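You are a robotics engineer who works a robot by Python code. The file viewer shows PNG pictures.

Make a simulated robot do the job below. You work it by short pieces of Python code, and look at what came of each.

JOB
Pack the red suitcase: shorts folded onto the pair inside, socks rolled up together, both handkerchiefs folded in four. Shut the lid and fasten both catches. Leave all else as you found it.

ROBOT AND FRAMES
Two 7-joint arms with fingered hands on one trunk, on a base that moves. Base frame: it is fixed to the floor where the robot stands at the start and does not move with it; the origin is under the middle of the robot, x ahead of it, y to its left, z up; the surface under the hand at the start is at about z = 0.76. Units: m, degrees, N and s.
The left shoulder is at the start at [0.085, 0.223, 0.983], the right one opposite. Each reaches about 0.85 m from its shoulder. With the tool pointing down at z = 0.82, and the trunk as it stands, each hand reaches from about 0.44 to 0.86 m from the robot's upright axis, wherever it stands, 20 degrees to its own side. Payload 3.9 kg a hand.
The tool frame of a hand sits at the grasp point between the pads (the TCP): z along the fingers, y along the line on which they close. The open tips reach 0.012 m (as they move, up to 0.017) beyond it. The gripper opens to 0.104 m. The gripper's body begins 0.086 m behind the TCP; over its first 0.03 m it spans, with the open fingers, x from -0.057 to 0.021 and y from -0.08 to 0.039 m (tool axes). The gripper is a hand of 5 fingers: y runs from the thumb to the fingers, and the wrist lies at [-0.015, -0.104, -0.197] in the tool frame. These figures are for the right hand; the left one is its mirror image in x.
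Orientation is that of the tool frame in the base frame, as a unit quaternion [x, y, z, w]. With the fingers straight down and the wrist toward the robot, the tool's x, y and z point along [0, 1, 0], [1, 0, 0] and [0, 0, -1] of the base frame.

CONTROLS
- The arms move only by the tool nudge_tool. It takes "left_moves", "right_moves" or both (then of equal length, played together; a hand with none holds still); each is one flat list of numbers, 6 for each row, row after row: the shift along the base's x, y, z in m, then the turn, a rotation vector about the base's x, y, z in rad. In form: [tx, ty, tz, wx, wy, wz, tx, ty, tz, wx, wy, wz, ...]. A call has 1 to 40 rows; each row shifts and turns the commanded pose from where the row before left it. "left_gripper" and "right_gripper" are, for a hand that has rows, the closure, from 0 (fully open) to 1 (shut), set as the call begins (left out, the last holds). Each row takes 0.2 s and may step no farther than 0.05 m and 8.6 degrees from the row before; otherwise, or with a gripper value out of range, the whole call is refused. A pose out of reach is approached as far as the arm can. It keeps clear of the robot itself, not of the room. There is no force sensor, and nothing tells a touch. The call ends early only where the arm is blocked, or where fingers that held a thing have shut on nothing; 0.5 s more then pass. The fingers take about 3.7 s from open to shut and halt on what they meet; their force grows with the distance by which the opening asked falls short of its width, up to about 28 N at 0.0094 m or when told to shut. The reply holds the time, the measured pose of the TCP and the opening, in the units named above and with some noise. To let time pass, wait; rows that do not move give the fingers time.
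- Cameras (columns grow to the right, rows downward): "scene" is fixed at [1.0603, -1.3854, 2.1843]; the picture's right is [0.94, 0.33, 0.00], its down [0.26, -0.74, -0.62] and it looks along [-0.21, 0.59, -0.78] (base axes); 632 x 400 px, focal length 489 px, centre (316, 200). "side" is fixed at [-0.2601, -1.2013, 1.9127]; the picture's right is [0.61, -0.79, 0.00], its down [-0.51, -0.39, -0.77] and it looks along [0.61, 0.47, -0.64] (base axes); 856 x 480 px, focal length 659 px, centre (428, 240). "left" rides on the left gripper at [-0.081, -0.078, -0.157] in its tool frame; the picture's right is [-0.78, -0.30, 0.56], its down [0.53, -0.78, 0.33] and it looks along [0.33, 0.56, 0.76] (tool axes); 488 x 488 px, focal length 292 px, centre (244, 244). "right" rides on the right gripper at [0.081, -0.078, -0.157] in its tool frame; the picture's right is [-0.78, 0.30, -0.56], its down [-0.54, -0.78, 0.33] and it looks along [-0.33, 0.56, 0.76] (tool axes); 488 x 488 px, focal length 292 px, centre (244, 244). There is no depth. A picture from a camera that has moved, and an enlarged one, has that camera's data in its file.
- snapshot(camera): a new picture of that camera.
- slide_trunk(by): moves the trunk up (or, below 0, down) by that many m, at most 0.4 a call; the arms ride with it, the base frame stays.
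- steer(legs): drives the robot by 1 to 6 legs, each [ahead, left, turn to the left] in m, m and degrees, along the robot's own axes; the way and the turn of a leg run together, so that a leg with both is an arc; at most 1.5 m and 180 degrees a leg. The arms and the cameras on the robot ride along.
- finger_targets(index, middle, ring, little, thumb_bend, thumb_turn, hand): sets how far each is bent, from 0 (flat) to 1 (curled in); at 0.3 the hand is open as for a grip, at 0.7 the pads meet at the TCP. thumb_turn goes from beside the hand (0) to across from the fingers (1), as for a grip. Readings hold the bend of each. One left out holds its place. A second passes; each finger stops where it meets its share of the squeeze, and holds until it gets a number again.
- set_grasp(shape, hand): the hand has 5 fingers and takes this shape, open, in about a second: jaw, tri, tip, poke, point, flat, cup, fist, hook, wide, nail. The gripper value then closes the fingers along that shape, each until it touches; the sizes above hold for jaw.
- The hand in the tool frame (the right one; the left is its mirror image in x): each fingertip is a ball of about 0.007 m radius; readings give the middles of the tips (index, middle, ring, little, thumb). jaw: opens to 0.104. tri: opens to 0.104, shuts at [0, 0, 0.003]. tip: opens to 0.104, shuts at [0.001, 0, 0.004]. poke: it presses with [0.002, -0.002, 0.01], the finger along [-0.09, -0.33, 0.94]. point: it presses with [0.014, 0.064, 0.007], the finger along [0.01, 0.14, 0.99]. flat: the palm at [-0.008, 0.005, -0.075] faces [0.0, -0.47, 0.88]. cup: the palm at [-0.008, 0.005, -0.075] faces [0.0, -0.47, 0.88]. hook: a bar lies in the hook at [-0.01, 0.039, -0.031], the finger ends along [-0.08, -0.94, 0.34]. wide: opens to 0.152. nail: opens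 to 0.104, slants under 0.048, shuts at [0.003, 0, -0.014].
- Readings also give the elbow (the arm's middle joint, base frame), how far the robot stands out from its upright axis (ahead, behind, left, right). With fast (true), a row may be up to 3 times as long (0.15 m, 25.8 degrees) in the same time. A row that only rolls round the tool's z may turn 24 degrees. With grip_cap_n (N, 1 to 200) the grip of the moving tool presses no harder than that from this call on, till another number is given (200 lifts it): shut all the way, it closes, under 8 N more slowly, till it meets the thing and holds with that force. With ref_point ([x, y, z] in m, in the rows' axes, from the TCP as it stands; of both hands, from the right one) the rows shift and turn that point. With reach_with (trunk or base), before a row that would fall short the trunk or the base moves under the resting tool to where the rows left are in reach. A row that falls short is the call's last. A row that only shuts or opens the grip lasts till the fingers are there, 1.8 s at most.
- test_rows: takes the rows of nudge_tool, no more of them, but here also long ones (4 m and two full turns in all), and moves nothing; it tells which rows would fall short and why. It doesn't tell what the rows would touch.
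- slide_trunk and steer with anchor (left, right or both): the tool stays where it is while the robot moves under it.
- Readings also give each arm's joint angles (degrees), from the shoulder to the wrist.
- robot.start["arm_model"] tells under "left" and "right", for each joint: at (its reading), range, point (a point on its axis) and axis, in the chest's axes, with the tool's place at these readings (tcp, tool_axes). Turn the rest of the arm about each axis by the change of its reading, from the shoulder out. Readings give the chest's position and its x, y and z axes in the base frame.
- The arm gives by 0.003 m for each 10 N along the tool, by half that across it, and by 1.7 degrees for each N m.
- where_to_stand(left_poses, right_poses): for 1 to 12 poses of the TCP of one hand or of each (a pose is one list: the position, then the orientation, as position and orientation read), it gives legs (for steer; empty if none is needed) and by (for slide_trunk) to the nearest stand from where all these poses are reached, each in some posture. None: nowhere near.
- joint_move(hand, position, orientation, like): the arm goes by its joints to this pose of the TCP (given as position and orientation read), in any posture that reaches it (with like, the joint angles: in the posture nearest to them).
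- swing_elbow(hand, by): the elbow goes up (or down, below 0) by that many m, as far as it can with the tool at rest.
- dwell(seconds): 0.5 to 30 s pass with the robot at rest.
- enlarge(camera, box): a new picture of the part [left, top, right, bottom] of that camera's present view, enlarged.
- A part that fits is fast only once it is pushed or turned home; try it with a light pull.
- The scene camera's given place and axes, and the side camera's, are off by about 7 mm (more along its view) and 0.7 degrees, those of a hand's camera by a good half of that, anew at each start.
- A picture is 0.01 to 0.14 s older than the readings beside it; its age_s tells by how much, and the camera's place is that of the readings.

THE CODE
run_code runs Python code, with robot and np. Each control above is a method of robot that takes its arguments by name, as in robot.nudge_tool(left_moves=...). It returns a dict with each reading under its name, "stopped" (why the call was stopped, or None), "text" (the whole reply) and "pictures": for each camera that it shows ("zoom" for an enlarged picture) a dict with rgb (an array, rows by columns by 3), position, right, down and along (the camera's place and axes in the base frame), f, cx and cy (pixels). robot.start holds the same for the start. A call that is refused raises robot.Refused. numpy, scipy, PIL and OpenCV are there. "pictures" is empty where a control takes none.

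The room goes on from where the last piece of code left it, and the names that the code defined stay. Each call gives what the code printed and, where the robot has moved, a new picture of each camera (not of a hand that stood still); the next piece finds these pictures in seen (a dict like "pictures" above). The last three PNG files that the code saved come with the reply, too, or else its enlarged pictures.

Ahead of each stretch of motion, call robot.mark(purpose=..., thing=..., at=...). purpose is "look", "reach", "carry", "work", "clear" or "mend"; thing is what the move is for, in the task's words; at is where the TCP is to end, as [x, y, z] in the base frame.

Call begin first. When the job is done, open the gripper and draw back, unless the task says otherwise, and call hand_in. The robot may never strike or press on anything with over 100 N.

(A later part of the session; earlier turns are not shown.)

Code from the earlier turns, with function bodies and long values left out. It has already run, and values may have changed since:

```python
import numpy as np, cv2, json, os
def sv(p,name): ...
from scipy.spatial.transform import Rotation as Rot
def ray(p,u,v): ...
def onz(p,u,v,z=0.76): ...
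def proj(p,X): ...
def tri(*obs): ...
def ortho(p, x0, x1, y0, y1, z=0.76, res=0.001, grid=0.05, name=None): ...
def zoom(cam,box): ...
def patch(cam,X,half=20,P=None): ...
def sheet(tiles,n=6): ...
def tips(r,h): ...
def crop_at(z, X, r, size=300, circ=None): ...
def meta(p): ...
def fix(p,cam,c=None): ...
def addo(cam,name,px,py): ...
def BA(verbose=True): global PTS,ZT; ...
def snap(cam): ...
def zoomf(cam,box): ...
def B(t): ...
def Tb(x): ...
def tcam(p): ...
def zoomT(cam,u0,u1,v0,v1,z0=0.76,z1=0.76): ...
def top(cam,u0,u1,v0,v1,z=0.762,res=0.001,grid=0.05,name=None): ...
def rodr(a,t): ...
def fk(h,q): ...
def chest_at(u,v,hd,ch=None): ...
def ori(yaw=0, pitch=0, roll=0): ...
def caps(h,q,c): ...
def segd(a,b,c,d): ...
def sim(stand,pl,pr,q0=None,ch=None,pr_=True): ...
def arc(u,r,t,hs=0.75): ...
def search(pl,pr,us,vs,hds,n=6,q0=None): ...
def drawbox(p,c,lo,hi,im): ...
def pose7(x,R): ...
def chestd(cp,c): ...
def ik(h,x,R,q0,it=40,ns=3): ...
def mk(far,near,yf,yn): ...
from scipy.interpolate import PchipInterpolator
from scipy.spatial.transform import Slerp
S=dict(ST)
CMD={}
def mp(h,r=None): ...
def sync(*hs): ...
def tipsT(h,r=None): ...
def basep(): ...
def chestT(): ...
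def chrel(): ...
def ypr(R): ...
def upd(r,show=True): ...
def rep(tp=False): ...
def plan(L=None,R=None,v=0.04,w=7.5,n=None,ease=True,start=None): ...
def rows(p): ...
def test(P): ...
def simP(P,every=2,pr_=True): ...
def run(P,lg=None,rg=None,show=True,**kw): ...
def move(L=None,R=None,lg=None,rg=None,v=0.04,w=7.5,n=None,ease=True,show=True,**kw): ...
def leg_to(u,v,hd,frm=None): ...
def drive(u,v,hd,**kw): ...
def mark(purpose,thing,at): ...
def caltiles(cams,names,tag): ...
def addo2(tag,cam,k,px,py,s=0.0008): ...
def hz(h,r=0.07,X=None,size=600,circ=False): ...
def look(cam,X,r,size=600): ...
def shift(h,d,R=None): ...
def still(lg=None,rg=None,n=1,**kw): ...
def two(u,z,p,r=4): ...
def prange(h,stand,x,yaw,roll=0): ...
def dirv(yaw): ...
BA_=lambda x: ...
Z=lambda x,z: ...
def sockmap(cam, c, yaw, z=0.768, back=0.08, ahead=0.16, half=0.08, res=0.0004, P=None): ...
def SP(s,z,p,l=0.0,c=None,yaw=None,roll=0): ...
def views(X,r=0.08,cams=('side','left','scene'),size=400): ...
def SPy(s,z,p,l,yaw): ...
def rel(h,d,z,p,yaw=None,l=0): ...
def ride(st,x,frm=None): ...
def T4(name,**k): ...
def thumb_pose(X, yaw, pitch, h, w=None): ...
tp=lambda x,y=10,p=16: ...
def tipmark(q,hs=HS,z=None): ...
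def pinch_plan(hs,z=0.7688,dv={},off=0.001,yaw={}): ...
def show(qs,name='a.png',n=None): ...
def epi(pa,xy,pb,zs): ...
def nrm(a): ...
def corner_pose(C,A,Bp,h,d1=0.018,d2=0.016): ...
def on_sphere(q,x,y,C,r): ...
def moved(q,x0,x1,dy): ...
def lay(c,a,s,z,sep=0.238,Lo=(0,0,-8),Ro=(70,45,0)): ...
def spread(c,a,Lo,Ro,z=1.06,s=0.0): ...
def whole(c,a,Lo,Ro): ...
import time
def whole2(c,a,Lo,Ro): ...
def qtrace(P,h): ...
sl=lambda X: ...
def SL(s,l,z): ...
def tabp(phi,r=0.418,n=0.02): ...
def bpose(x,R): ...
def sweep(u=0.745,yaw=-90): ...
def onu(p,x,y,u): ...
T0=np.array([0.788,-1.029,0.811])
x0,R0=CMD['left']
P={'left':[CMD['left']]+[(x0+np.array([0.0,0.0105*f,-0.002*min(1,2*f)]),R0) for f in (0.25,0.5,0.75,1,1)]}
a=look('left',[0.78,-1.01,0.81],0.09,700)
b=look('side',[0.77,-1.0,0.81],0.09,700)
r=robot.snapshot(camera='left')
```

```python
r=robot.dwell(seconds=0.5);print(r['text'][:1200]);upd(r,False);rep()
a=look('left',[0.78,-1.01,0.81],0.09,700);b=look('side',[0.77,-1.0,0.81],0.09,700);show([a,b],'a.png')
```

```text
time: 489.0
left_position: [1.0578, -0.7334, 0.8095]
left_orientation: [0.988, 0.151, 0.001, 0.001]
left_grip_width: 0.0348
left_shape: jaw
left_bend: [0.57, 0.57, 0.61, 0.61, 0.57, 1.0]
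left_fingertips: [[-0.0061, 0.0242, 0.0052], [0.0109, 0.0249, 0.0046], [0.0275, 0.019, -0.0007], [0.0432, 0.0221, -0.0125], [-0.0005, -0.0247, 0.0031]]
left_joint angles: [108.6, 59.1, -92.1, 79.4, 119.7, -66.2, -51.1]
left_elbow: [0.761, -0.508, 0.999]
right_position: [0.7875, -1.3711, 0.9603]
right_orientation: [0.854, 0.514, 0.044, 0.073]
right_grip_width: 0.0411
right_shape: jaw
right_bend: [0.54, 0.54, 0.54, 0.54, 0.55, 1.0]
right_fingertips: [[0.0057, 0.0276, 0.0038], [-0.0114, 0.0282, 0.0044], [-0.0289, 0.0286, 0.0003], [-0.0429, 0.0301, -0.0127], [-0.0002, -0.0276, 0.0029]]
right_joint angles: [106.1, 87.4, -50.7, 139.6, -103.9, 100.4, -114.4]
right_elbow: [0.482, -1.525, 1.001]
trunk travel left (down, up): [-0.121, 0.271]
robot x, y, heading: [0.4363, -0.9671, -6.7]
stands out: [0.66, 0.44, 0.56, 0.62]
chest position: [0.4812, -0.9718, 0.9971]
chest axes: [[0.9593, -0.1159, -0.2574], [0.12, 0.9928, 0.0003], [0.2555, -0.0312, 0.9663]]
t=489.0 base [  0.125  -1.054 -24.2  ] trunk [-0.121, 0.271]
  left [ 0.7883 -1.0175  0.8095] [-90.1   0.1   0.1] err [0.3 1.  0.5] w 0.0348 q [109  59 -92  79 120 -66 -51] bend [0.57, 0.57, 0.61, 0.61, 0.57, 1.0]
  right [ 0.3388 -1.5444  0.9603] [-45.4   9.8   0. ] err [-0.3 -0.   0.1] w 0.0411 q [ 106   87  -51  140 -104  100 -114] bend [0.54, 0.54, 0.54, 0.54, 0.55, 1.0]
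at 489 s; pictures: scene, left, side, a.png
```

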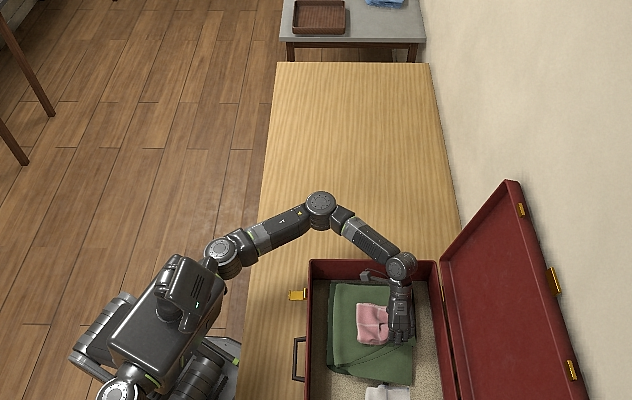

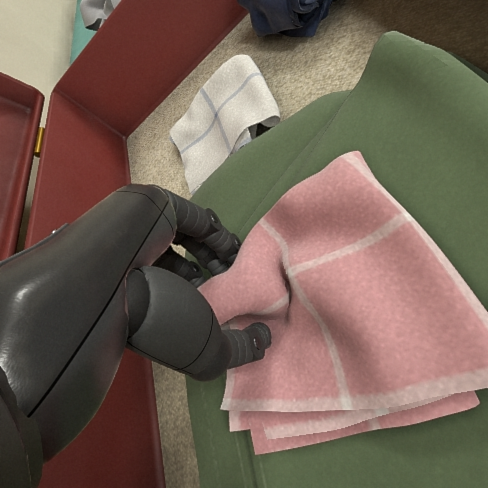

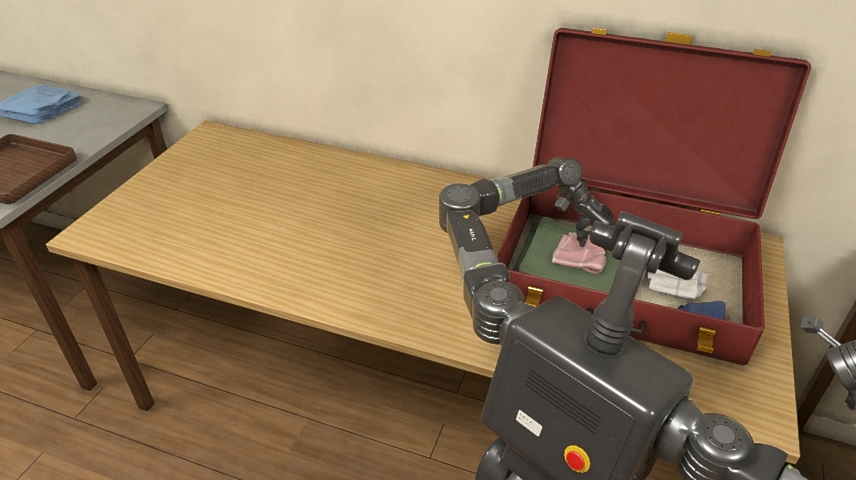

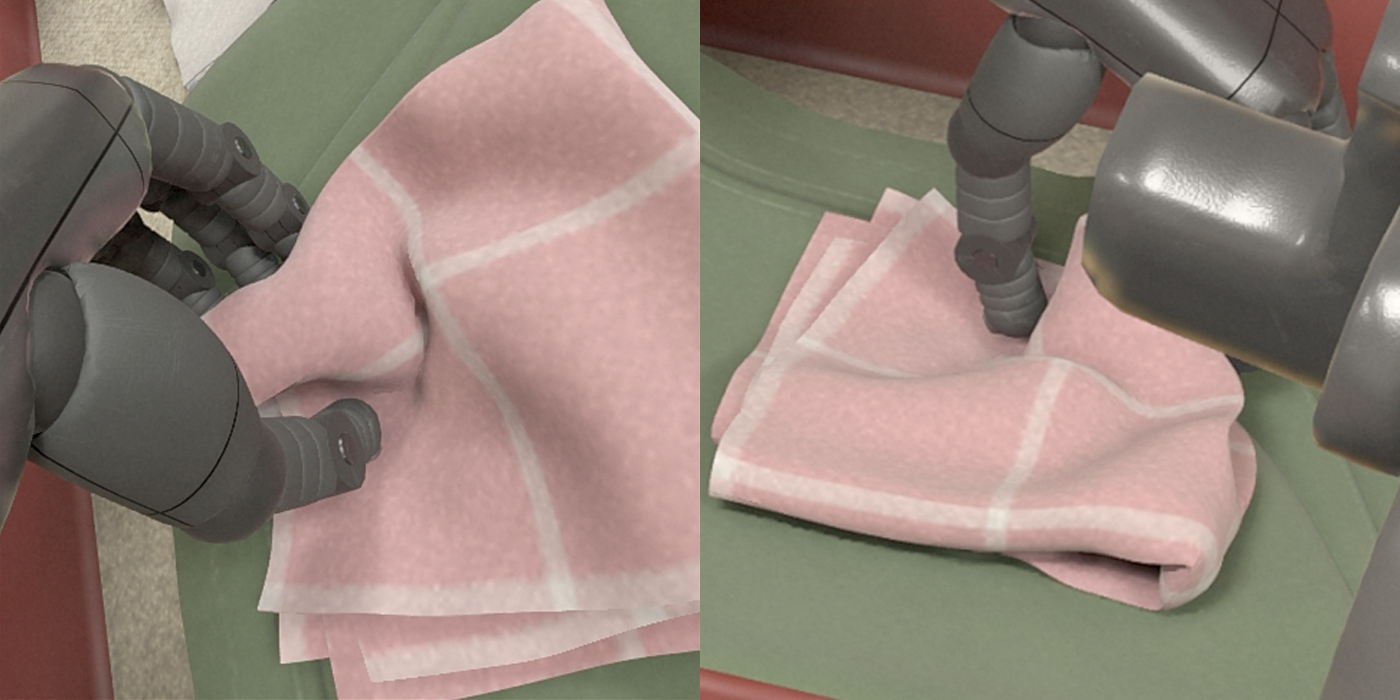

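```python
mark("work","pink handkerchief",mp('left')[0])
r=robot.finger_targets(index=0.45,middle=0.45,ring=0.45,little=0.45,thumb_bend=0.45,hand='left');print(r.get('stopped'));upd(r,False);rep()
print(np.round(tipsT('left'),3))
a=look('left',[0.78,-1.01,0.81],0.09,700);b=look('side',[0.77,-1.0,0.81],0.09,700);show([a,b],'a.png')
```

```text
None
t=490.5 base [  0.125  -1.054 -24.2  ] trunk [-0.121, 0.271]
  left [ 0.7884 -1.0173  0.8093] [-90.1   0.1   0.1] err [0.4 1.2 0.3] w 0.0645 q [109  59 -92  79 120 -66 -51] bend [0.45, 0.45, 0.45, 0.46, 0.45, 1.0]
  right [ 0.3389 -1.5444  0.9604] [-45.4   9.8   0. ] err [-0.2  0.1  0.2] w 0.0411 q [ 106   87  -51  140 -104  100 -114] bend [0.54, 0.54, 0.54, 0.54, 0.55, 1.0]
[[ 0.783 -1.056  0.806]
 [ 0.799 -1.056  0.805]
 [ 0.817 -1.057  0.809]
 [ 0.83  -1.058  0.821]
 [ 0.791 -0.977  0.806]]
at 491 s; pictures: scene, left, side, a.png
```

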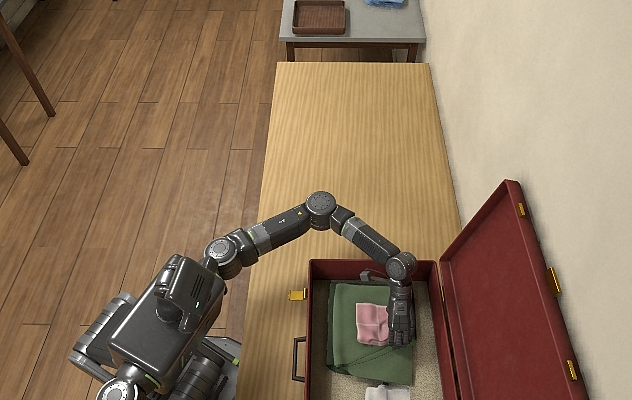

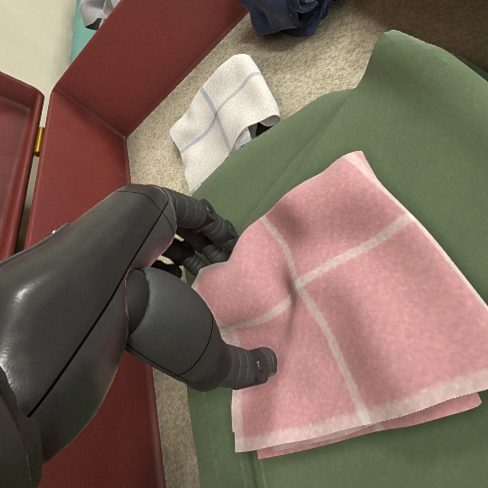

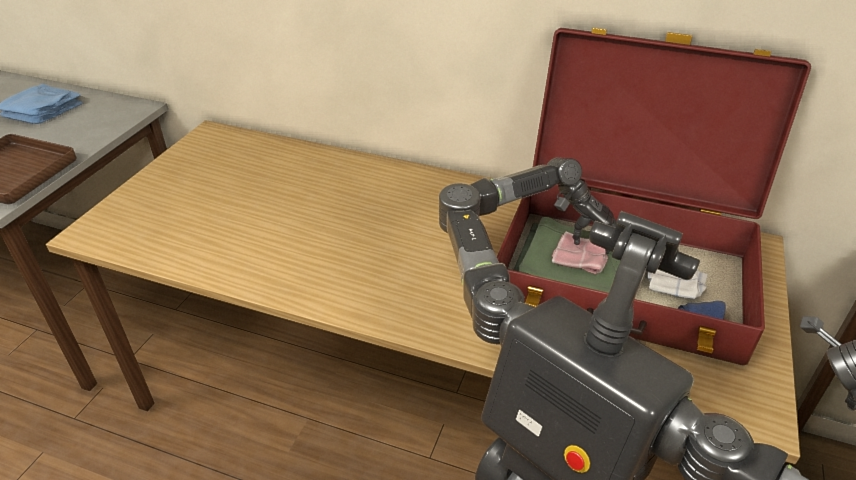

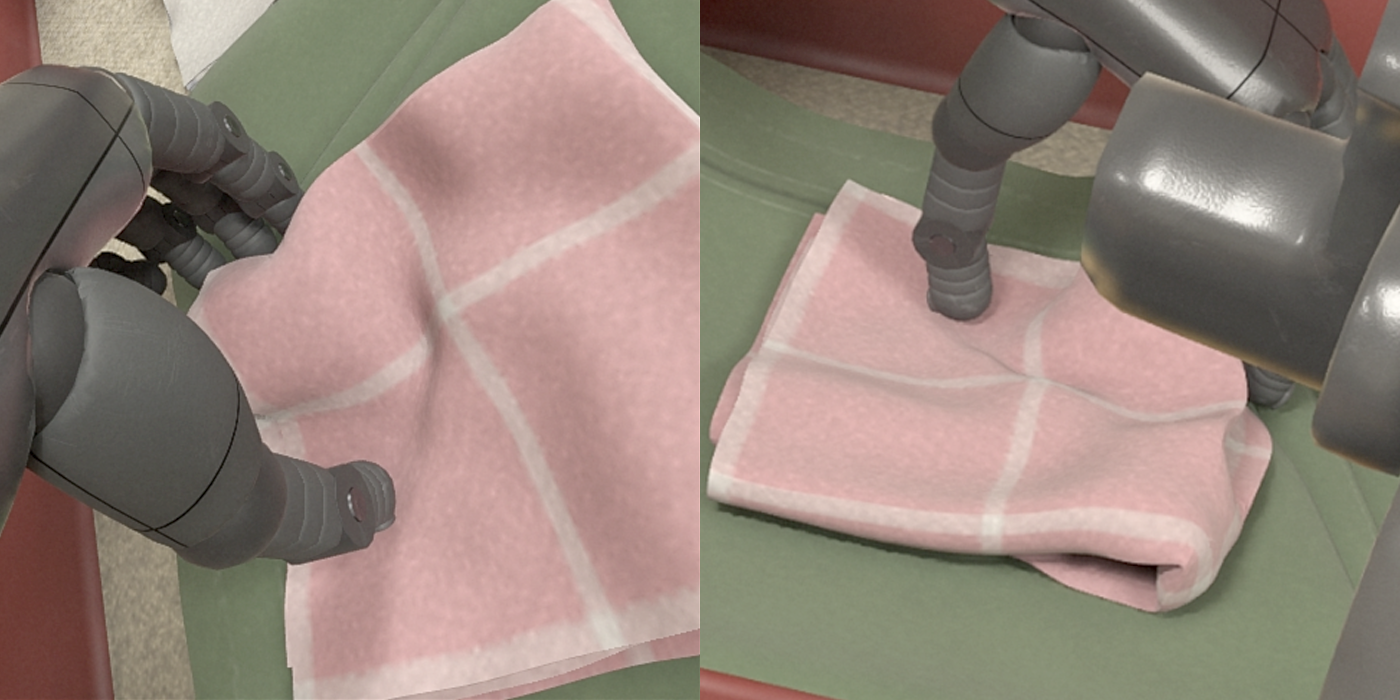

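```python
sync('left');x0,R0=CMD['left']
mark("clear","pink handkerchief",[0.79,-1.06,0.95])
P=plan([(x0+[0,-0.002,0.012],R0),(x0+[0,-0.008,0.04],R0),(np.array([0.79,-1.06,0.95]),ori(-75,3,0))],v=0.02,w=5)
run(P)
X=np.array([0.75,-1.0,0.81])
qs=[look('left',X,0.1,600)]
for c in('side','scene'):
    try: qs.append(look(c,X,0.1,600))
    except Exception as e: print(c,e)
show(qs,'a.png')
```

```text
t=492.9 base [  0.125  -1.054 -24.2  ] trunk [-0.121, 0.271]
  left [ 0.79   -1.0601  0.9491] [-74.8   2.9  -0. ] err [-0.  -0.1 -0.9] w 0.0648 q [124  54 -91  80 115 -69 -24] bend [0.45, 0.45, 0.45, 0.45, 0.45, 1.0]
  right [ 0.3389 -1.5444  0.96  ] [-45.4   9.8   0. ] err [-0.2  0.1 -0.2] w 0.0411 q [ 106   87  -51  140 -104  100 -114] bend [0.54, 0.54, 0.54, 0.54, 0.55, 1.0]
at 493 s; pictures: scene, left, side, a.png
```

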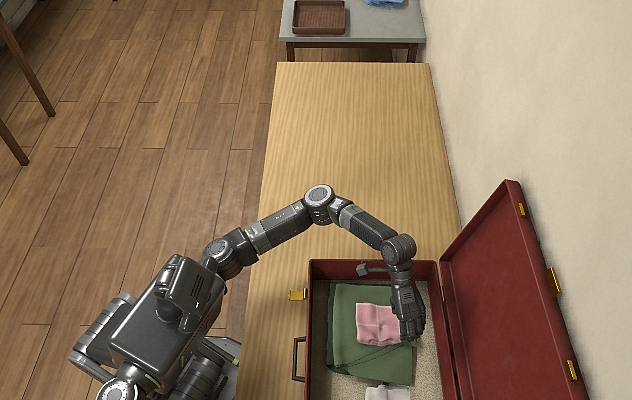

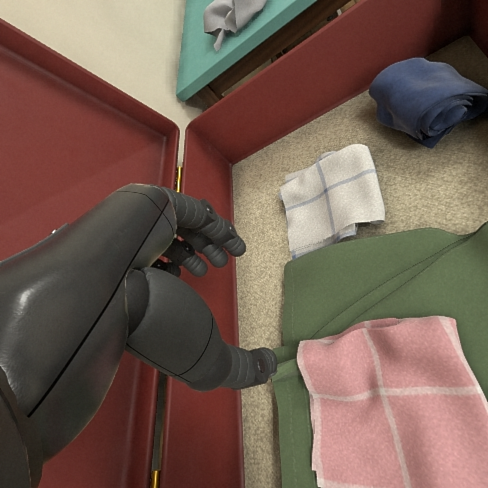

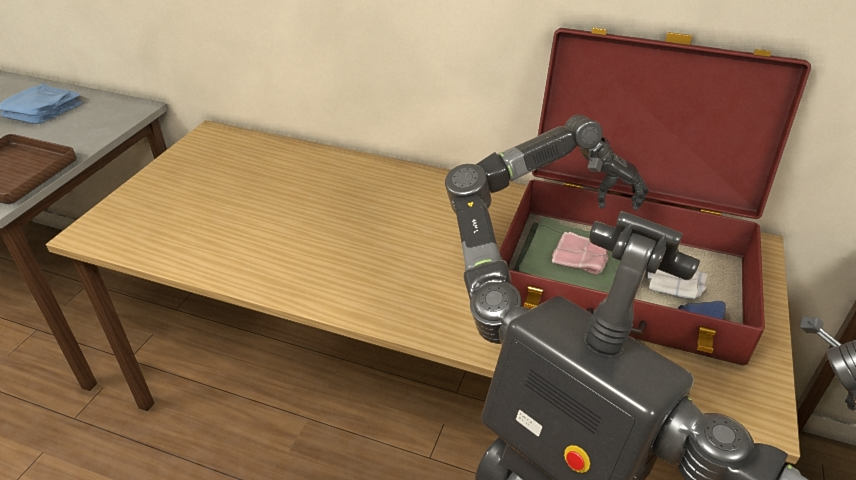

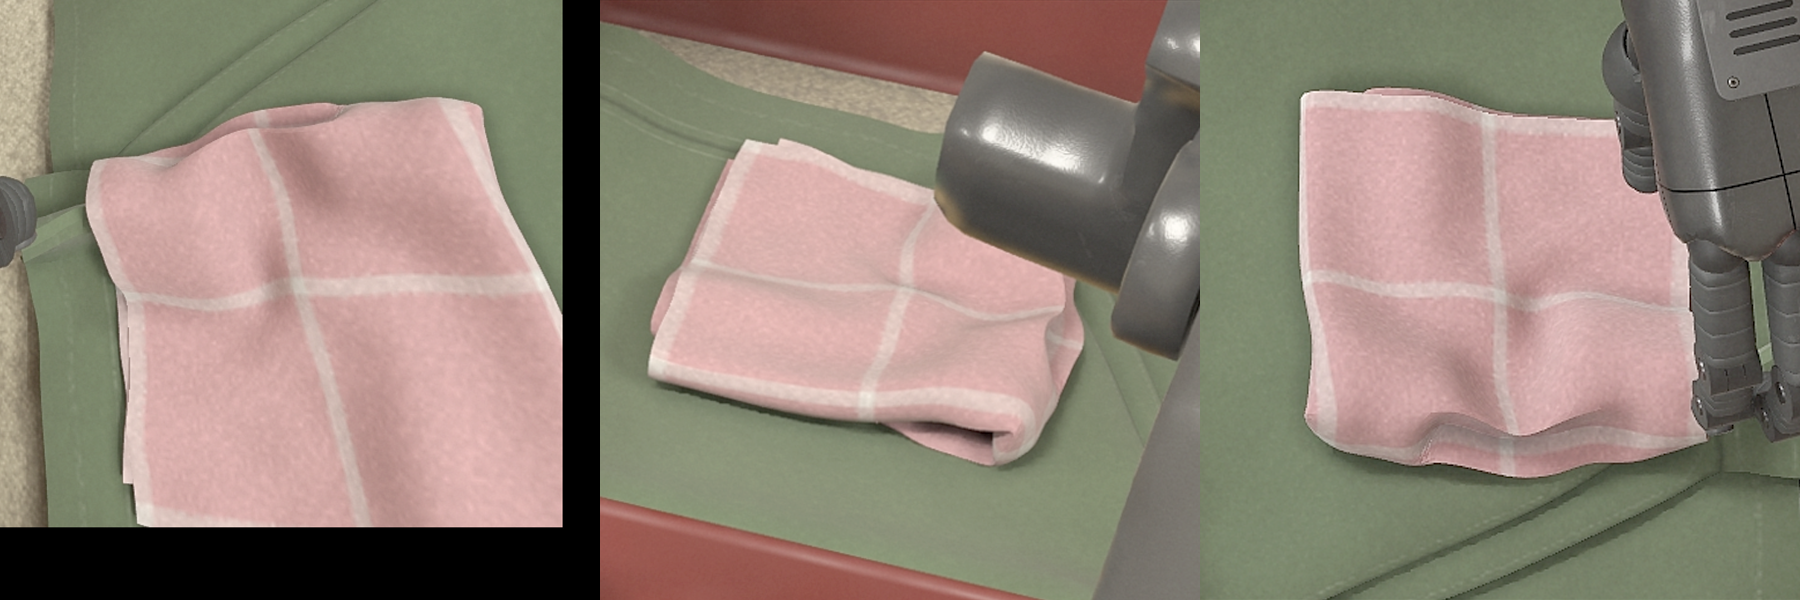

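```python
a=look('left',[0.765,-1.24,0.78],0.11,650);b=look('left',[0.62,-1.29,0.79],0.08,650);c=look('side',[0.72,-1.26,0.78],0.14,650)
show([a,b,c],'a.png')
ps=tcam(zoomf('scene',[400,40,500,140]));pw=tcam(zoomf('side',[740,200,856,316]))
show([ps['rgb'],pw['rgb']],'b.png');print(ps['rgb'].shape,pw['rgb'].shape)
```

```text
(400, 632, 3) (480, 856, 3)
at 493 s; pictures: a.png, b.png
```

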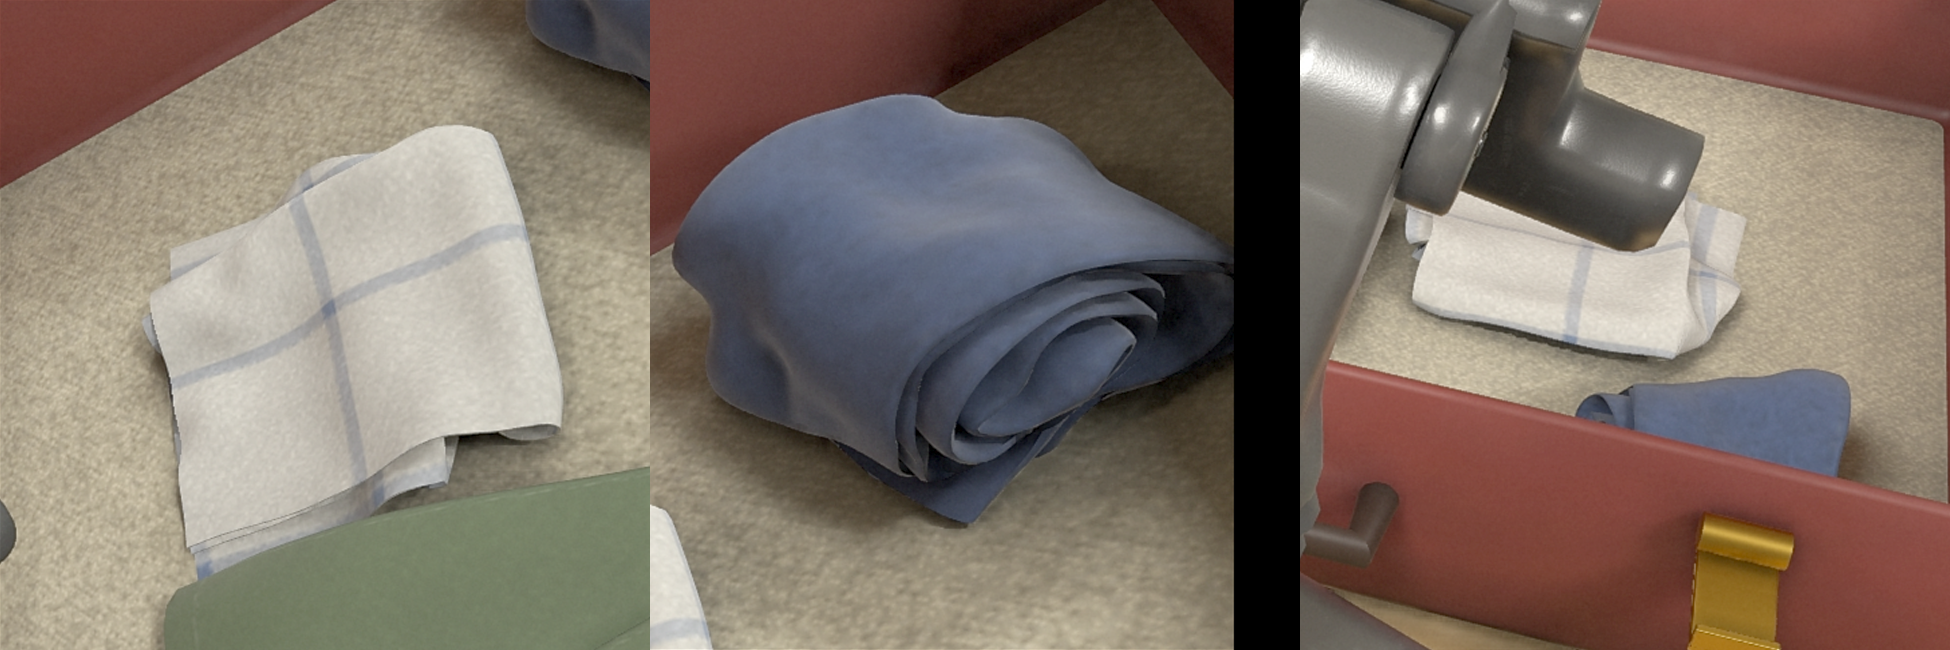

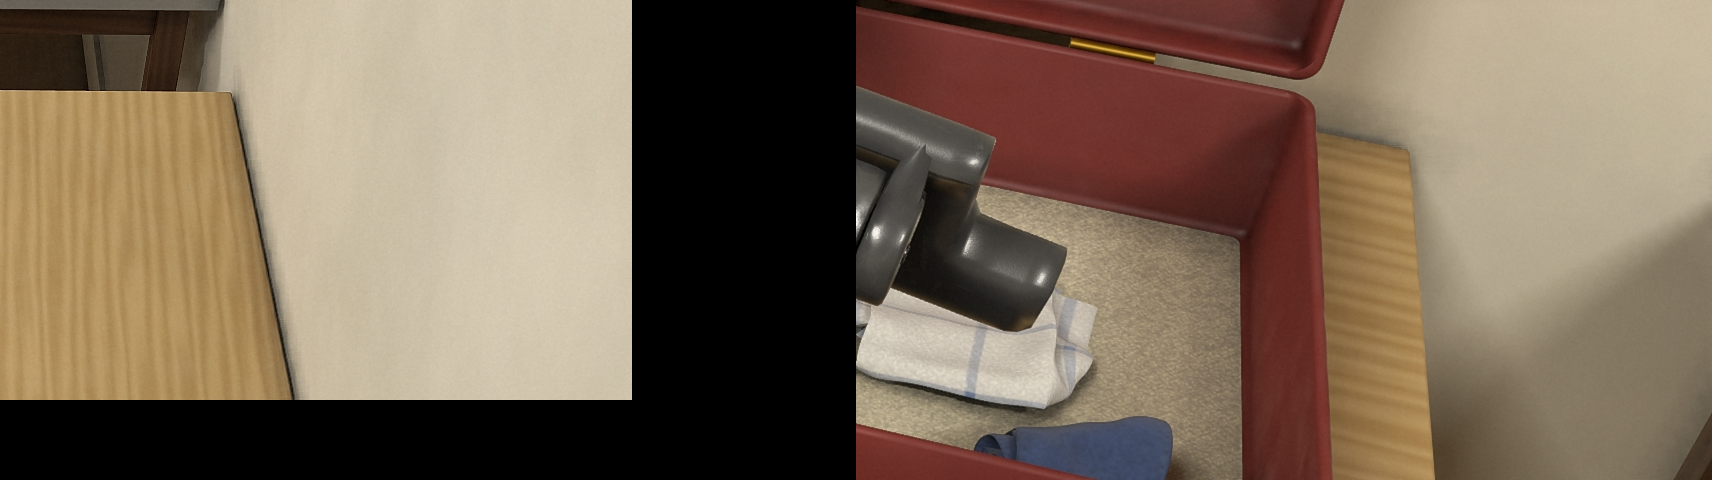

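```python
X=mp('left')[0]+np.array([0,0,0.03])
h1=look('side',X,0.075,650);h2=hz('left',0.075,X=X,size=650);h3=look('scene',X,0.075,650);show([h1,h2,h3],'a.png')
C=np.array([1.05,-0.82,1.25]);C2=np.array([0.95,-0.82,0.89])
l1=look('side',C,0.07,480);l2=look('scene',C,0.07,480);l3=look('side',C2,0.07,480);l4=look('scene',C2,0.07,480);show([l1,l2,l3,l4],'b.png')
```

```text
at 493 s; pictures: a.png, b.png
```

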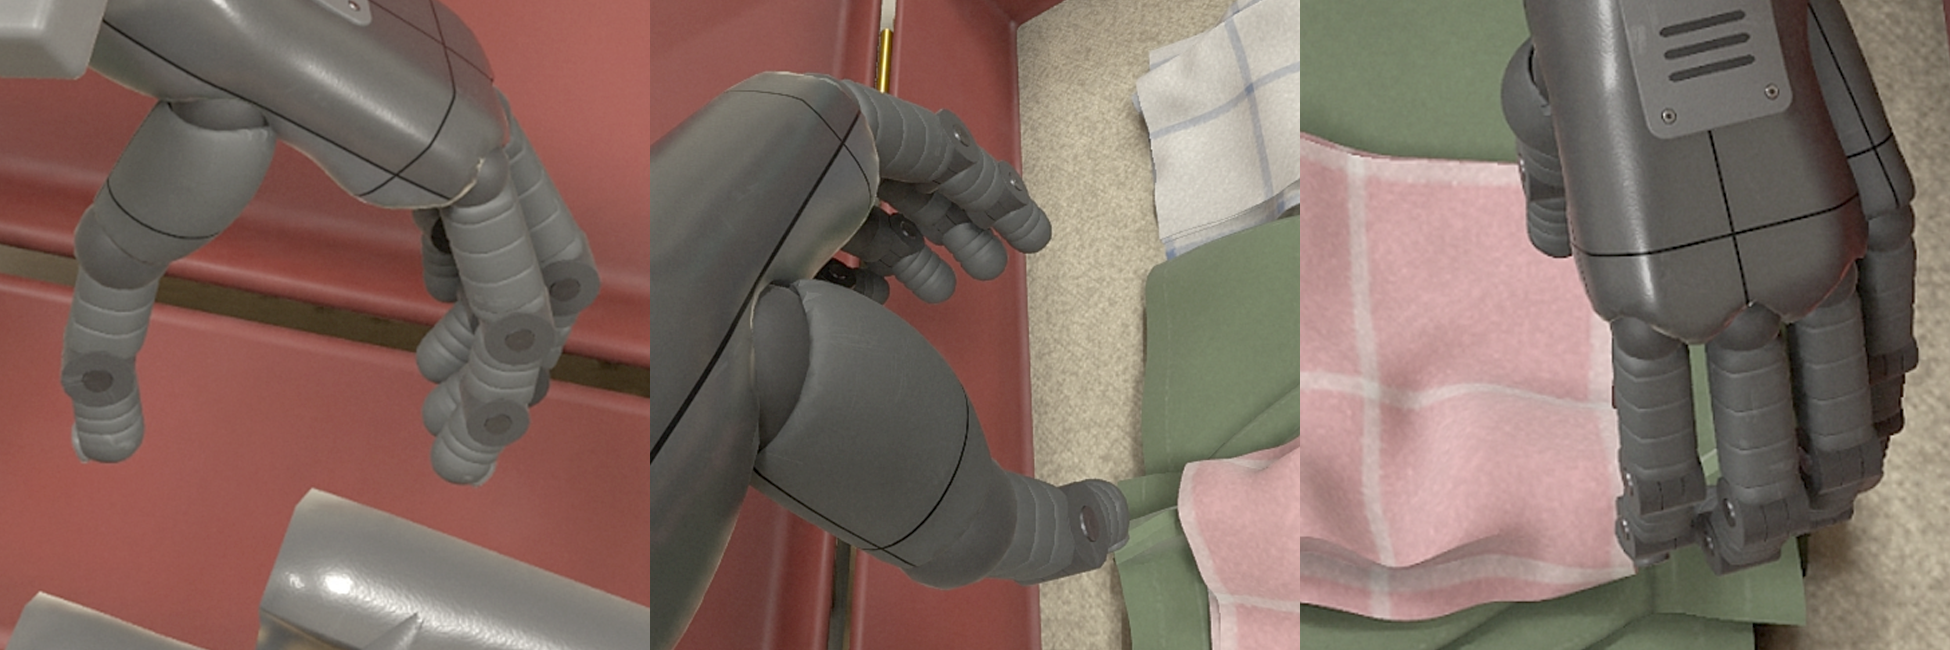

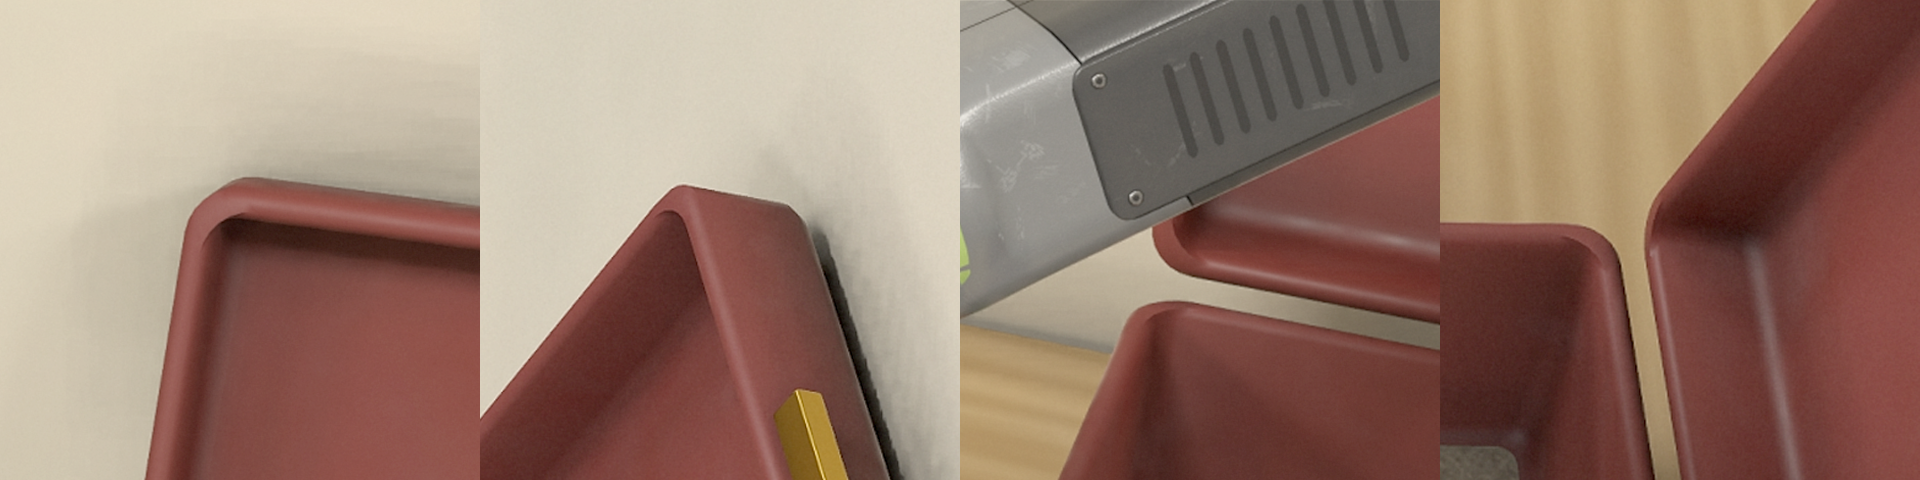

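```python
x0,R0=mp('left');tl=lambda X:np.round(R0.T@(np.array(X)-x0),4)
for nm,a_,b_ in (('PIP',(518,340),(309,133)),('DIP',(497,423),(366,184)),('idx tip',(461,457),(377,228)),('IP',(97,380),(438,521)),('mid PIP',(565,289),None)):
    if b_: t=tri((h1,*a_),(h2,*b_));print(nm,tl(t[0]),np.round(t[1],4))
def onplane(p,x,y,X0,nv):
    d=p['along']+p['right']*(x-p['cx'])/p['f']+p['down']*(y-p['cy'])/p['f'];return p['position']+d*((X0-p['position'])@nv)/(d@nv)
for nm,a_,xx in (('MCP idx',(478,185),-0.008),('th MCP',(120,245),0.0),('th CMC',(215,115),-0.005),('palm',(360,195),-0.015),('th tip',(108,432),0.002)):
    print(nm,tl(onplane(h1,*a_,x0+R0[:,0]*xx,R0[:,0])))
print(S['left_fingertips'])
c1=tri((l1,240,185),(l2,205,187));print('rim corner top',c1)
c2=tri((l3,200,255),(l4,212,215));print('rim corner hinge',c2)
print('outer corner',onplane(l2,312,207,c1[0],np.array([0,1.,0])),onplane(l2,322,222,c1[0]+[0,-0.003,0],np.array([0,1.,0])))
print('case corner',tri((l3,200,303),(l4,165,236)))
a=look('side',[0.945,-1.298,0.885],0.04,500);b=look('scene',[0.945,-0.918,0.885],0.04,500);c=look('left',[0.945,-1.298,0.885],0.04,500);show([a,b,c],'a.png');hg=(a,b,c)
```

```text
PIP [-0.0188  0.0411 -0.0411] [0.0016 0.0016]
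DIP [-0.0156  0.0406 -0.0148] [0.0009 0.0009]
idx tip [-0.0076  0.0366  0.0002] [0.0017 0.0017]
IP [-0.0063 -0.0476 -0.0186] [0.0019 0.0019]
MCP idx [-0.008   0.0282 -0.0745]
th MCP [-0.     -0.0473 -0.0518]
th CMC [-0.005  -0.0315 -0.0909]
palm [-0.015   0.001  -0.0763]
th tip [ 0.002  -0.0436  0.0026]
[[-0.0055, 0.0392, 0.0035], [0.011, 0.0391, 0.0044], [0.0283, 0.0399, 0.0001], [0.0426, 0.0423, -0.0123], [0.0026, -0.0404, 0.0035]]
rim corner top (array([ 1.0331, -0.8203,  1.2729]), [0.0002525212108646365, 0.0002525212108649821])
rim corner hinge (array([ 0.9438, -0.8097,  0.8865]), [0.00030298476340804003, 0.0003029847634081373])
outer corner [ 1.066  -0.8203  1.2652] [ 1.0692 -0.8233  1.2621]
case corner (array([ 0.9309, -0.8131,  0.8792]), [0.0008131005569475911, 0.0008131005569472623])
at 493 s; pictures: a.png
```

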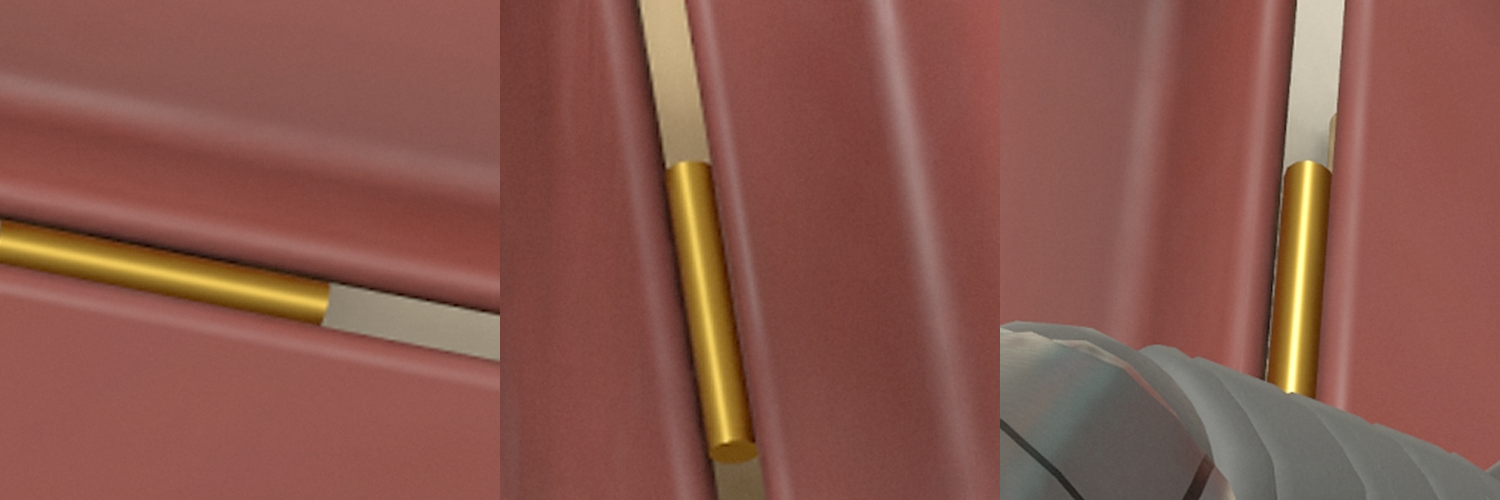

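```python
print(tri((hg[0],327,305),(hg[2],308,165)))
HG=np.array([0.940,-0.81,0.879])
def lidpose(phi,r,th,a=0.03,n=0.025,psi=0):
    p=np.radians(phi);er=np.array([-np.cos(p),0,np.sin(p)]);en=np.array([np.sin(p),0,np.cos(p)]);ea=np.array([0,-1.,0]);t=np.radians(th)
    z=np.cos(t)*ea+np.sin(t)*en;y=np.cos(t)*en-np.sin(t)*ea;R=np.c_[np.cross(y,z),y,z]
    return HG+r*er+a*ea+n*en,Rot.from_rotvec(np.radians(psi)*en).as_matrix()@R
G0=lidpose(103.3,0.24,30,0.03,0.027);print(np.round(G0[0],3),ypr(G0[1]))
pre=(G0[0]-0.06*G0[1][:,2],G0[1])
def arc(psi_end=15):
    out=[]
    for phi,r,th in((95,0.24,29),(85,0.24,25),(70,0.255,15),(55,0.28,3),(40,0.305,-10),(25,0.33,-22),(12,0.345,-30),(3.5,0.35,-33)):
        out.append(lidpose(phi,r,th,0.03,0.025,psi_end*(103-phi)/100))
    return out
app=[(np.array([0.83,-0.95,1.04]),Slerp([0,1],Rot.from_matrix([CMD['left'][1],G0[1]]))(0.4).as_matrix()),(np.array([0.91,-0.79,1.11]),Slerp([0,1],Rot.from_matrix([CMD['left'][1],G0[1]]))(0.85).as_matrix()),pre,G0]
for ps_ in (0,20):
    P=plan(app+arc(ps_));print(simP(P,3,True));print(ypr(P['left'][-1][1]))
r=test(P)
```

```text
(array([ 0.9336, -1.3098,  0.8848]), [0.00029132577783906626, 0.00029132577783886834])
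[ 1.021 -0.84   1.106] [ 30.7 -11.5 -83.3]
0 L [124  56 -91  79 116 -69 -23] 0.000 R [ 106   87  -51  140 -104  100 -114] 0.000 arms 0.330 upper-upper chest 0.175 elz 1.05 1.00
1 L [125  64 -88  78 122 -65 -13] 0.000 R [ 106   87  -51  140 -104  100 -114] 0.000 arms 0.330 upper-upper chest 0.175 elz 1.04 1.00
2 L [125  71 -87  77 125 -60  -1] 0.000 R [ 106   87  -51  140 -104  100 -114] 0.000 arms 0.330 upper-upper chest 0.175 elz 1.03 1.00
3 L [127  78 -86  75 127 -55  12] 0.000 R [ 106   87  -51  140 -104  100 -114] 0.000 arms 0.330 upper-upper chest 0.175 elz 1.02 1.00
4 L [129  82 -86  70 126 -52  27] 0.000 R [ 106   87  -51  140 -104  100 -114] 0.000 arms 0.330 upper-upper chest 0.175 elz 1.01 1.00
5 L [130  82 -88  68 118 -44  50] 0.000 R [ 106   87  -51  140 -104  100 -114] 0.000 arms 0.330 upper-upper chest 0.175 elz 1.02 1.00
6 L [127  69 -92  52 113 -36  68] 0.000 R [ 106   87  -51  140 -104  100 -114] 0.000 arms 0.330 upper-upper chest 0.175 elz 1.04 1.00
7 L [124  77 -92  73 111 -17  68] 0.000 R [ 106   87  -51  140 -104  100 -114] 0.000 arms 0.330 upper-upper chest 0.175 elz 1.02 1.00
8 L [ 50  83 -15  83 162 -20   4] 0.000 R [ 106   87  -51  140 -104  100 -114] 0.000 arms 0.330 upper-upper chest 0.175 elz 0.96 1.00
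9 L [ 25  70  25  87 151 -42  -5] 0.000 R [ 106   87  -51  140 -104  100 -114] 0.000 arms 0.330 upper-upper chest 0.175 elz 0.89 1.00
10 L [ 21  62  39  91 147 -64 -15] 0.000 R [ 106   87  -51  140 -104  100 -114] 0.000 arms 0.330 upper-upper chest 0.175 elz 0.85 1.00
11 L [ 14  53  50  99 143 -82 -27] 0.000 R [ 106   87  -51  140 -104  100 -114] 0.000 arms 0.330 upper-upper chest 0.175 elz 0.80 1.00
12 L [  9  42  55 105 137 -94 -44] 0.000 R [ 106   87  -51  140 -104  100 -114] 0.000 arms 0.330 upper-upper chest 0.175 elz 0.75 1.00
[np.float64(0.00012137299945549207), np.float64(0.33010005696599976), np.float64(0.1749077008716847)]
[-84.6  56.8  -6.4]
0 L [124  54 -91  79 115 -69 -25] 0.000 R [ 106   87  -51  140 -104  100 -114] 0.000 arms 0.330 upper-upper chest 0.175 elz 1.06 1.00
1 L [125  61 -89  79 120 -66 -16] 0.000 R [ 106   87  -51  140 -104  100 -114] 0.000 arms 0.330 upper-upper chest 0.175 elz 1.05 1.00
2 L [125  69 -87  77 124 -62  -5] 0.000 R [ 106   87  -51  140 -104  100 -114] 0.000 arms 0.330 upper-upper chest 0.175 elz 1.04 1.00
3 L [126  76 -86  76 127 -57   8] 0.000 R [ 106   87  -51  140 -104  100 -114] 0.000 arms 0.330 upper-upper chest 0.175 elz 1.02 1.00
4 L [128  81 -86  72 127 -54  22] 0.000 R [ 106   87  -51  140 -104  100 -114] 0.000 arms 0.330 upper-upper chest 0.175 elz 1.02 1.00
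5 L [130  83 -87  68 121 -48  41] 0.000 R [ 106   87  -51  140 -104  100 -114] 0.000 arms 0.330 upper-upper chest 0.175 elz 1.01 1.00
6 L [129  73 -92  57 113 -38  65] 0.000 R [ 106   87  -51  140 -104  100 -114] 0.000 arms 0.330 upper-upper chest 0.175 elz 1.03 1.00
7 L [127  72 -95  65 106 -24  75] 0.000 R [ 106   87  -51  140 -104  100 -114] 0.000 arms 0.330 upper-upper chest 0.175 elz 1.03 1.00
8 L [113  86 -81  81 147 -16  21] 0.000 R [ 106   87  -51  140 -104  100 -114] 0.000 arms 0.330 upper-upper chest 0.175 elz 1.00 1.00
9 L [ 168   97 -130   90  162  -31  -10] 0.003 R [ 106   87  -51  140 -104  100 -114] 0.000 arms 0.330 upper-upper chest 0.175 elz 0.96 1.00
10 L [ 161  107 -116   97  158  -48  -22] 0.000 R [ 106   87  -51  140 -104  100 -114] 0.000 arms 0.330 upper-upper chest 0.175 elz 0.92 1.00
11 L [ 156  122 -108  111  150  -60  -36] 0.000 R [ 106   87  -51  140 -104  100 -114] 0.000 arms 0.330 upper-upper chest 0.175 elz 0.86 1.00
12 L [ 153  136 -112  119  145  -64  -57] 0.000 R [ 106   87  -51  140 -104  100 -114] 0.000 arms 0.330 upper-upper chest 0.175 elz 0.82 1.00
[np.float64(0.0032786491430114996), np.float64(0.33010005561528727), np.float64(0.1749077008716847)]
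[-65.2  55.7  -5.8]
every row is in reach
left fingertips at the last pose, as now bent (base frame): [[0.829, -0.646, 0.955], [0.842, -0.636, 0.955], [0.854, -0.623, 0.956], [0.861, -0.607, 0.964], [0.804, -0.608, 0.89]]
at 493 s; pictures: scene, side
```

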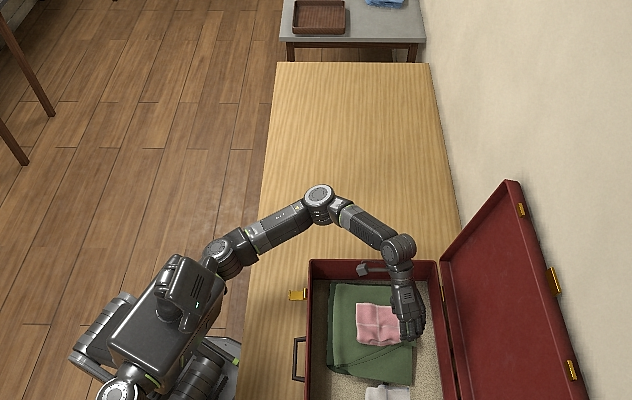

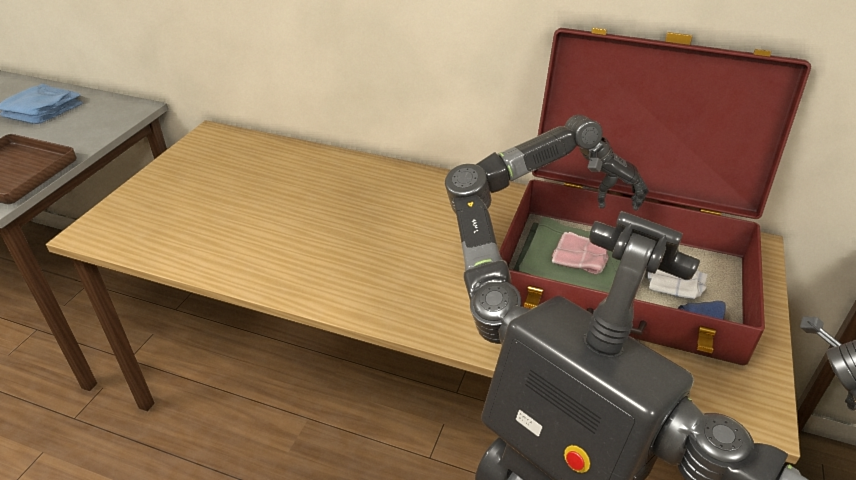

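```python
def lidpose(phi,r,th,a=0.03,n=0.025,psi=0,chi=0):
    p=np.radians(phi);er=np.array([-np.cos(p),0,np.sin(p)]);en=np.array([np.sin(p),0,np.cos(p)]);ea=np.array([0,-1.,0]);t=np.radians(th)
    z=np.cos(t)*ea+np.sin(t)*en;y=np.cos(t)*en-np.sin(t)*ea;R=np.c_[np.cross(y,z),y,z]
    return HG+r*er+a*ea+n*en,Rot.from_rotvec(np.radians(chi)*np.array([0,1.,0])).as_matrix()@Rot.from_rotvec(np.radians(psi)*en).as_matrix()@R
PH=np.array([103.3,95,85,70,55,40,25,12,3.5]);RR=[0.24,0.24,0.24,0.255,0.28,0.305,0.33,0.345,0.35]
def arc2(th,psi,chi):
    k=[3.5,50,85,103.3]
    f=lambda w:PchipInterpolator(k,w)(PH)
    return [lidpose(p,r,t,0.03,0.025,s,c) for p,r,t,s,c in zip(PH,RR,f(th),f(psi),f(chi))]
cA=chest_at(*basep(),ch=chrel())
def trace(poses,q,h='left',c=None):
    c=c or cA;Q=[];E=[];el=[]
    for x,R in poses:
        q,e=ik(h,c[1].T@(np.array(x)-c[0]),c[1].T@R,q);Q.append(q);E.append(e);el.append(caps(h,q,c)[0][1])
    return np.array(Q),np.array(E),np.array(el)
out=[];t=time.time()
import itertools
for thE,thM,psE,psM,ps0,chE in itertools.product((-35,-45),(-20,-5),(-25,0,25),(-30,-10,15),(-20,0),(0,15)):
    A=arc2([thE,thM,22,30],[psE,psM,ps0,ps0],[chE,chE*0.7,0,0])
    P=plan(A[1:],start={'left':A[0]},v=0.045,w=8)
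    Q,E,el=trace(P['left'],np.array([127,69,-92,52,113,-36,68.]))
    out.append((np.abs(np.diff(Q,axis=0)).sum(),(thE,thM,psE,psM,ps0,chE),E.max().round(3),el[:,2].min().round(2),np.abs(np.diff(Q,axis=0)).max().round(),Q[0].round(),Q[-1].round(),abs(Q[:,4]).max().round()))
print(time.time()-t)
for o in sorted([o for o in out if o[2]<0.002 and o[3]>0.9],key=lambda o:o[0])[:14]: print(round(o[0]),*o[1:])
```

```text
8.853065729141235
529 (-45, -20, 25, 15, 0, 15) 0.0 0.93 20.0 [126.  65. -94.  52. 110. -32.  73.] [123. 125. -93. 120. 147. -57. -43.] 156.0
777 (-45, -20, 25, 15, -20, 15) 0.0 0.92 34.0 [125.  68. -99.  61. 107. -18.  98.] [121. 125. -92. 120. 148. -57. -43.] 160.0
at 493 s; pictures: none, as the robot has not moved
```

```python
out=[];t=time.time()
for thE,thM,th8,psE,psM,chE in itertools.product((-50,-60),(-20,-35),(10,20),(0,15,30),(0,15,30),(0,15,30)):
    A=arc2([thE,thM,th8,28],[psE,psM,5,0],[chE,chE*0.7,0,0])
    P=plan(A[1:],start={'left':A[0]},v=0.049,w=8.4)
    Q,E,el=trace(P['left'],np.array([127,69,-92,52,113,-36,68.]))
    out.append((np.abs(np.diff(Q,axis=0)).sum(),(thE,thM,th8,psE,psM,chE),E.max().round(3),el[:,2].min().round(2),np.abs(np.diff(Q,axis=0)).max().round(),Q[-1].round(),abs(Q[:,4]).max().round(),Q[:,5].max().round()))
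print(time.time()-t)
for o in sorted([o for o in out if o[2]<0.002 and o[3]>0.9],key=lambda o:o[6])[:24]: print(round(o[0]),*o[1:])
```

```text
10.55151629447937
377 (-60, -20, 20, 30, 30, 15) 0.0 0.95 14.0 [122. 118. -84. 121. 132. -66. -23.] 138.0 -24.0
366 (-60, -20, 20, 30, 30, 30) 0.0 0.96 14.0 [121. 112. -85. 114. 134. -75. -13.] 138.0 -24.0
462 (-60, -35, 20, 30, 30, 30) 0.0 0.96 16.0 [122. 112. -85. 114. 134. -75. -13.] 138.0 -24.0
400 (-50, -20, 20, 30, 30, 15) 0.0 0.93 14.0 [125. 125. -90. 123. 137. -59. -30.] 139.0 -24.0
384 (-50, -20, 20, 30, 30, 30) 0.0 0.94 14.0 [124. 119. -89. 118. 136. -66. -17.] 139.0 -24.0
494 (-50, -35, 20, 30, 30, 30) 0.0 0.94 16.0 [124. 119. -89. 118. 136. -66. -17.] 139.0 -24.0
495 (-50, -35, 20, 30, 30, 15) 0.0 0.92 16.0 [127. 125. -91. 123. 136. -60. -29.] 141.0 -24.0
459 (-60, -35, 20, 30, 30, 15) 0.0 0.94 16.0 [124. 118. -85. 121. 131. -67. -22.] 141.0 -24.0
393 (-50, -20, 10, 30, 30, 30) 0.0 0.95 14.0 [123. 119. -88. 118. 137. -66. -18.] 142.0 -34.0
374 (-60, -20, 10, 30, 30, 30) 0.0 0.96 14.0 [120. 112. -84. 114. 135. -74. -13.] 142.0 -34.0
403 (-60, -20, 20, 30, 30, 0) 0.0 0.94 15.0 [121. 125. -85. 127. 132. -57. -36.] 142.0 -24.0
401 (-50, -20, 10, 30, 30, 15) 0.0 0.93 14.0 [123. 125. -89. 123. 138. -58. -31.] 143.0 -34.0
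430 (-50, -20, 20, 30, 30, 0) 0.0 0.91 15.0 [126. 130. -92. 127. 139. -52. -47.] 143.0 -24.0
473 (-50, -35, 10, 30, 30, 15) 0.0 0.93 14.0 [126. 125. -90. 123. 136. -59. -30.] 143.0 -34.0
473 (-50, -35, 10, 30, 30, 30) 0.0 0.94 15.0 [124. 119. -89. 118. 137. -66. -18.] 143.0 -34.0
393 (-60, -20, 10, 30, 30, 0) 0.0 0.95 14.0 [119. 125. -83. 127. 134. -56. -38.] 143.0 -34.0
376 (-60, -20, 10, 30, 30, 15) 0.0 0.95 14.0 [120. 118. -83. 121. 133. -65. -24.] 143.0 -34.0
434 (-60, -35, 10, 30, 30, 15) 0.0 0.95 13.0 [123. 118. -85. 121. 132. -67. -23.] 143.0 -34.0
438 (-60, -35, 10, 30, 30, 30) 0.0 0.96 13.0 [121. 112. -85. 114. 134. -74. -13.] 143.0 -34.0
470 (-60, -35, 20, 15, 30, 0) 0.0 0.94 16.0 [125. 118. -90. 117. 142. -68. -50.] 143.0 -24.0
469 (-60, -35, 20, 30, 30, 0) 0.0 0.93 16.0 [126. 125. -87. 127. 130. -59. -34.] 143.0 -24.0
424 (-50, -20, 10, 30, 30, 0) 0.0 0.92 14.0 [125. 130. -92. 127. 140. -51. -48.] 144.0 -34.0
493 (-50, -35, 10, 30, 30, 0) 0.0 0.91 14.0 [129. 130. -93. 127. 137. -53. -45.] 144.0 -34.0
403 (-60, -20, 20, 15, 30, 0) 0.0 0.95 15.0 [123. 118. -88. 117. 143. -67. -51.] 144.0 -24.0
at 493 s; pictures: none, as the robot has not moved
```

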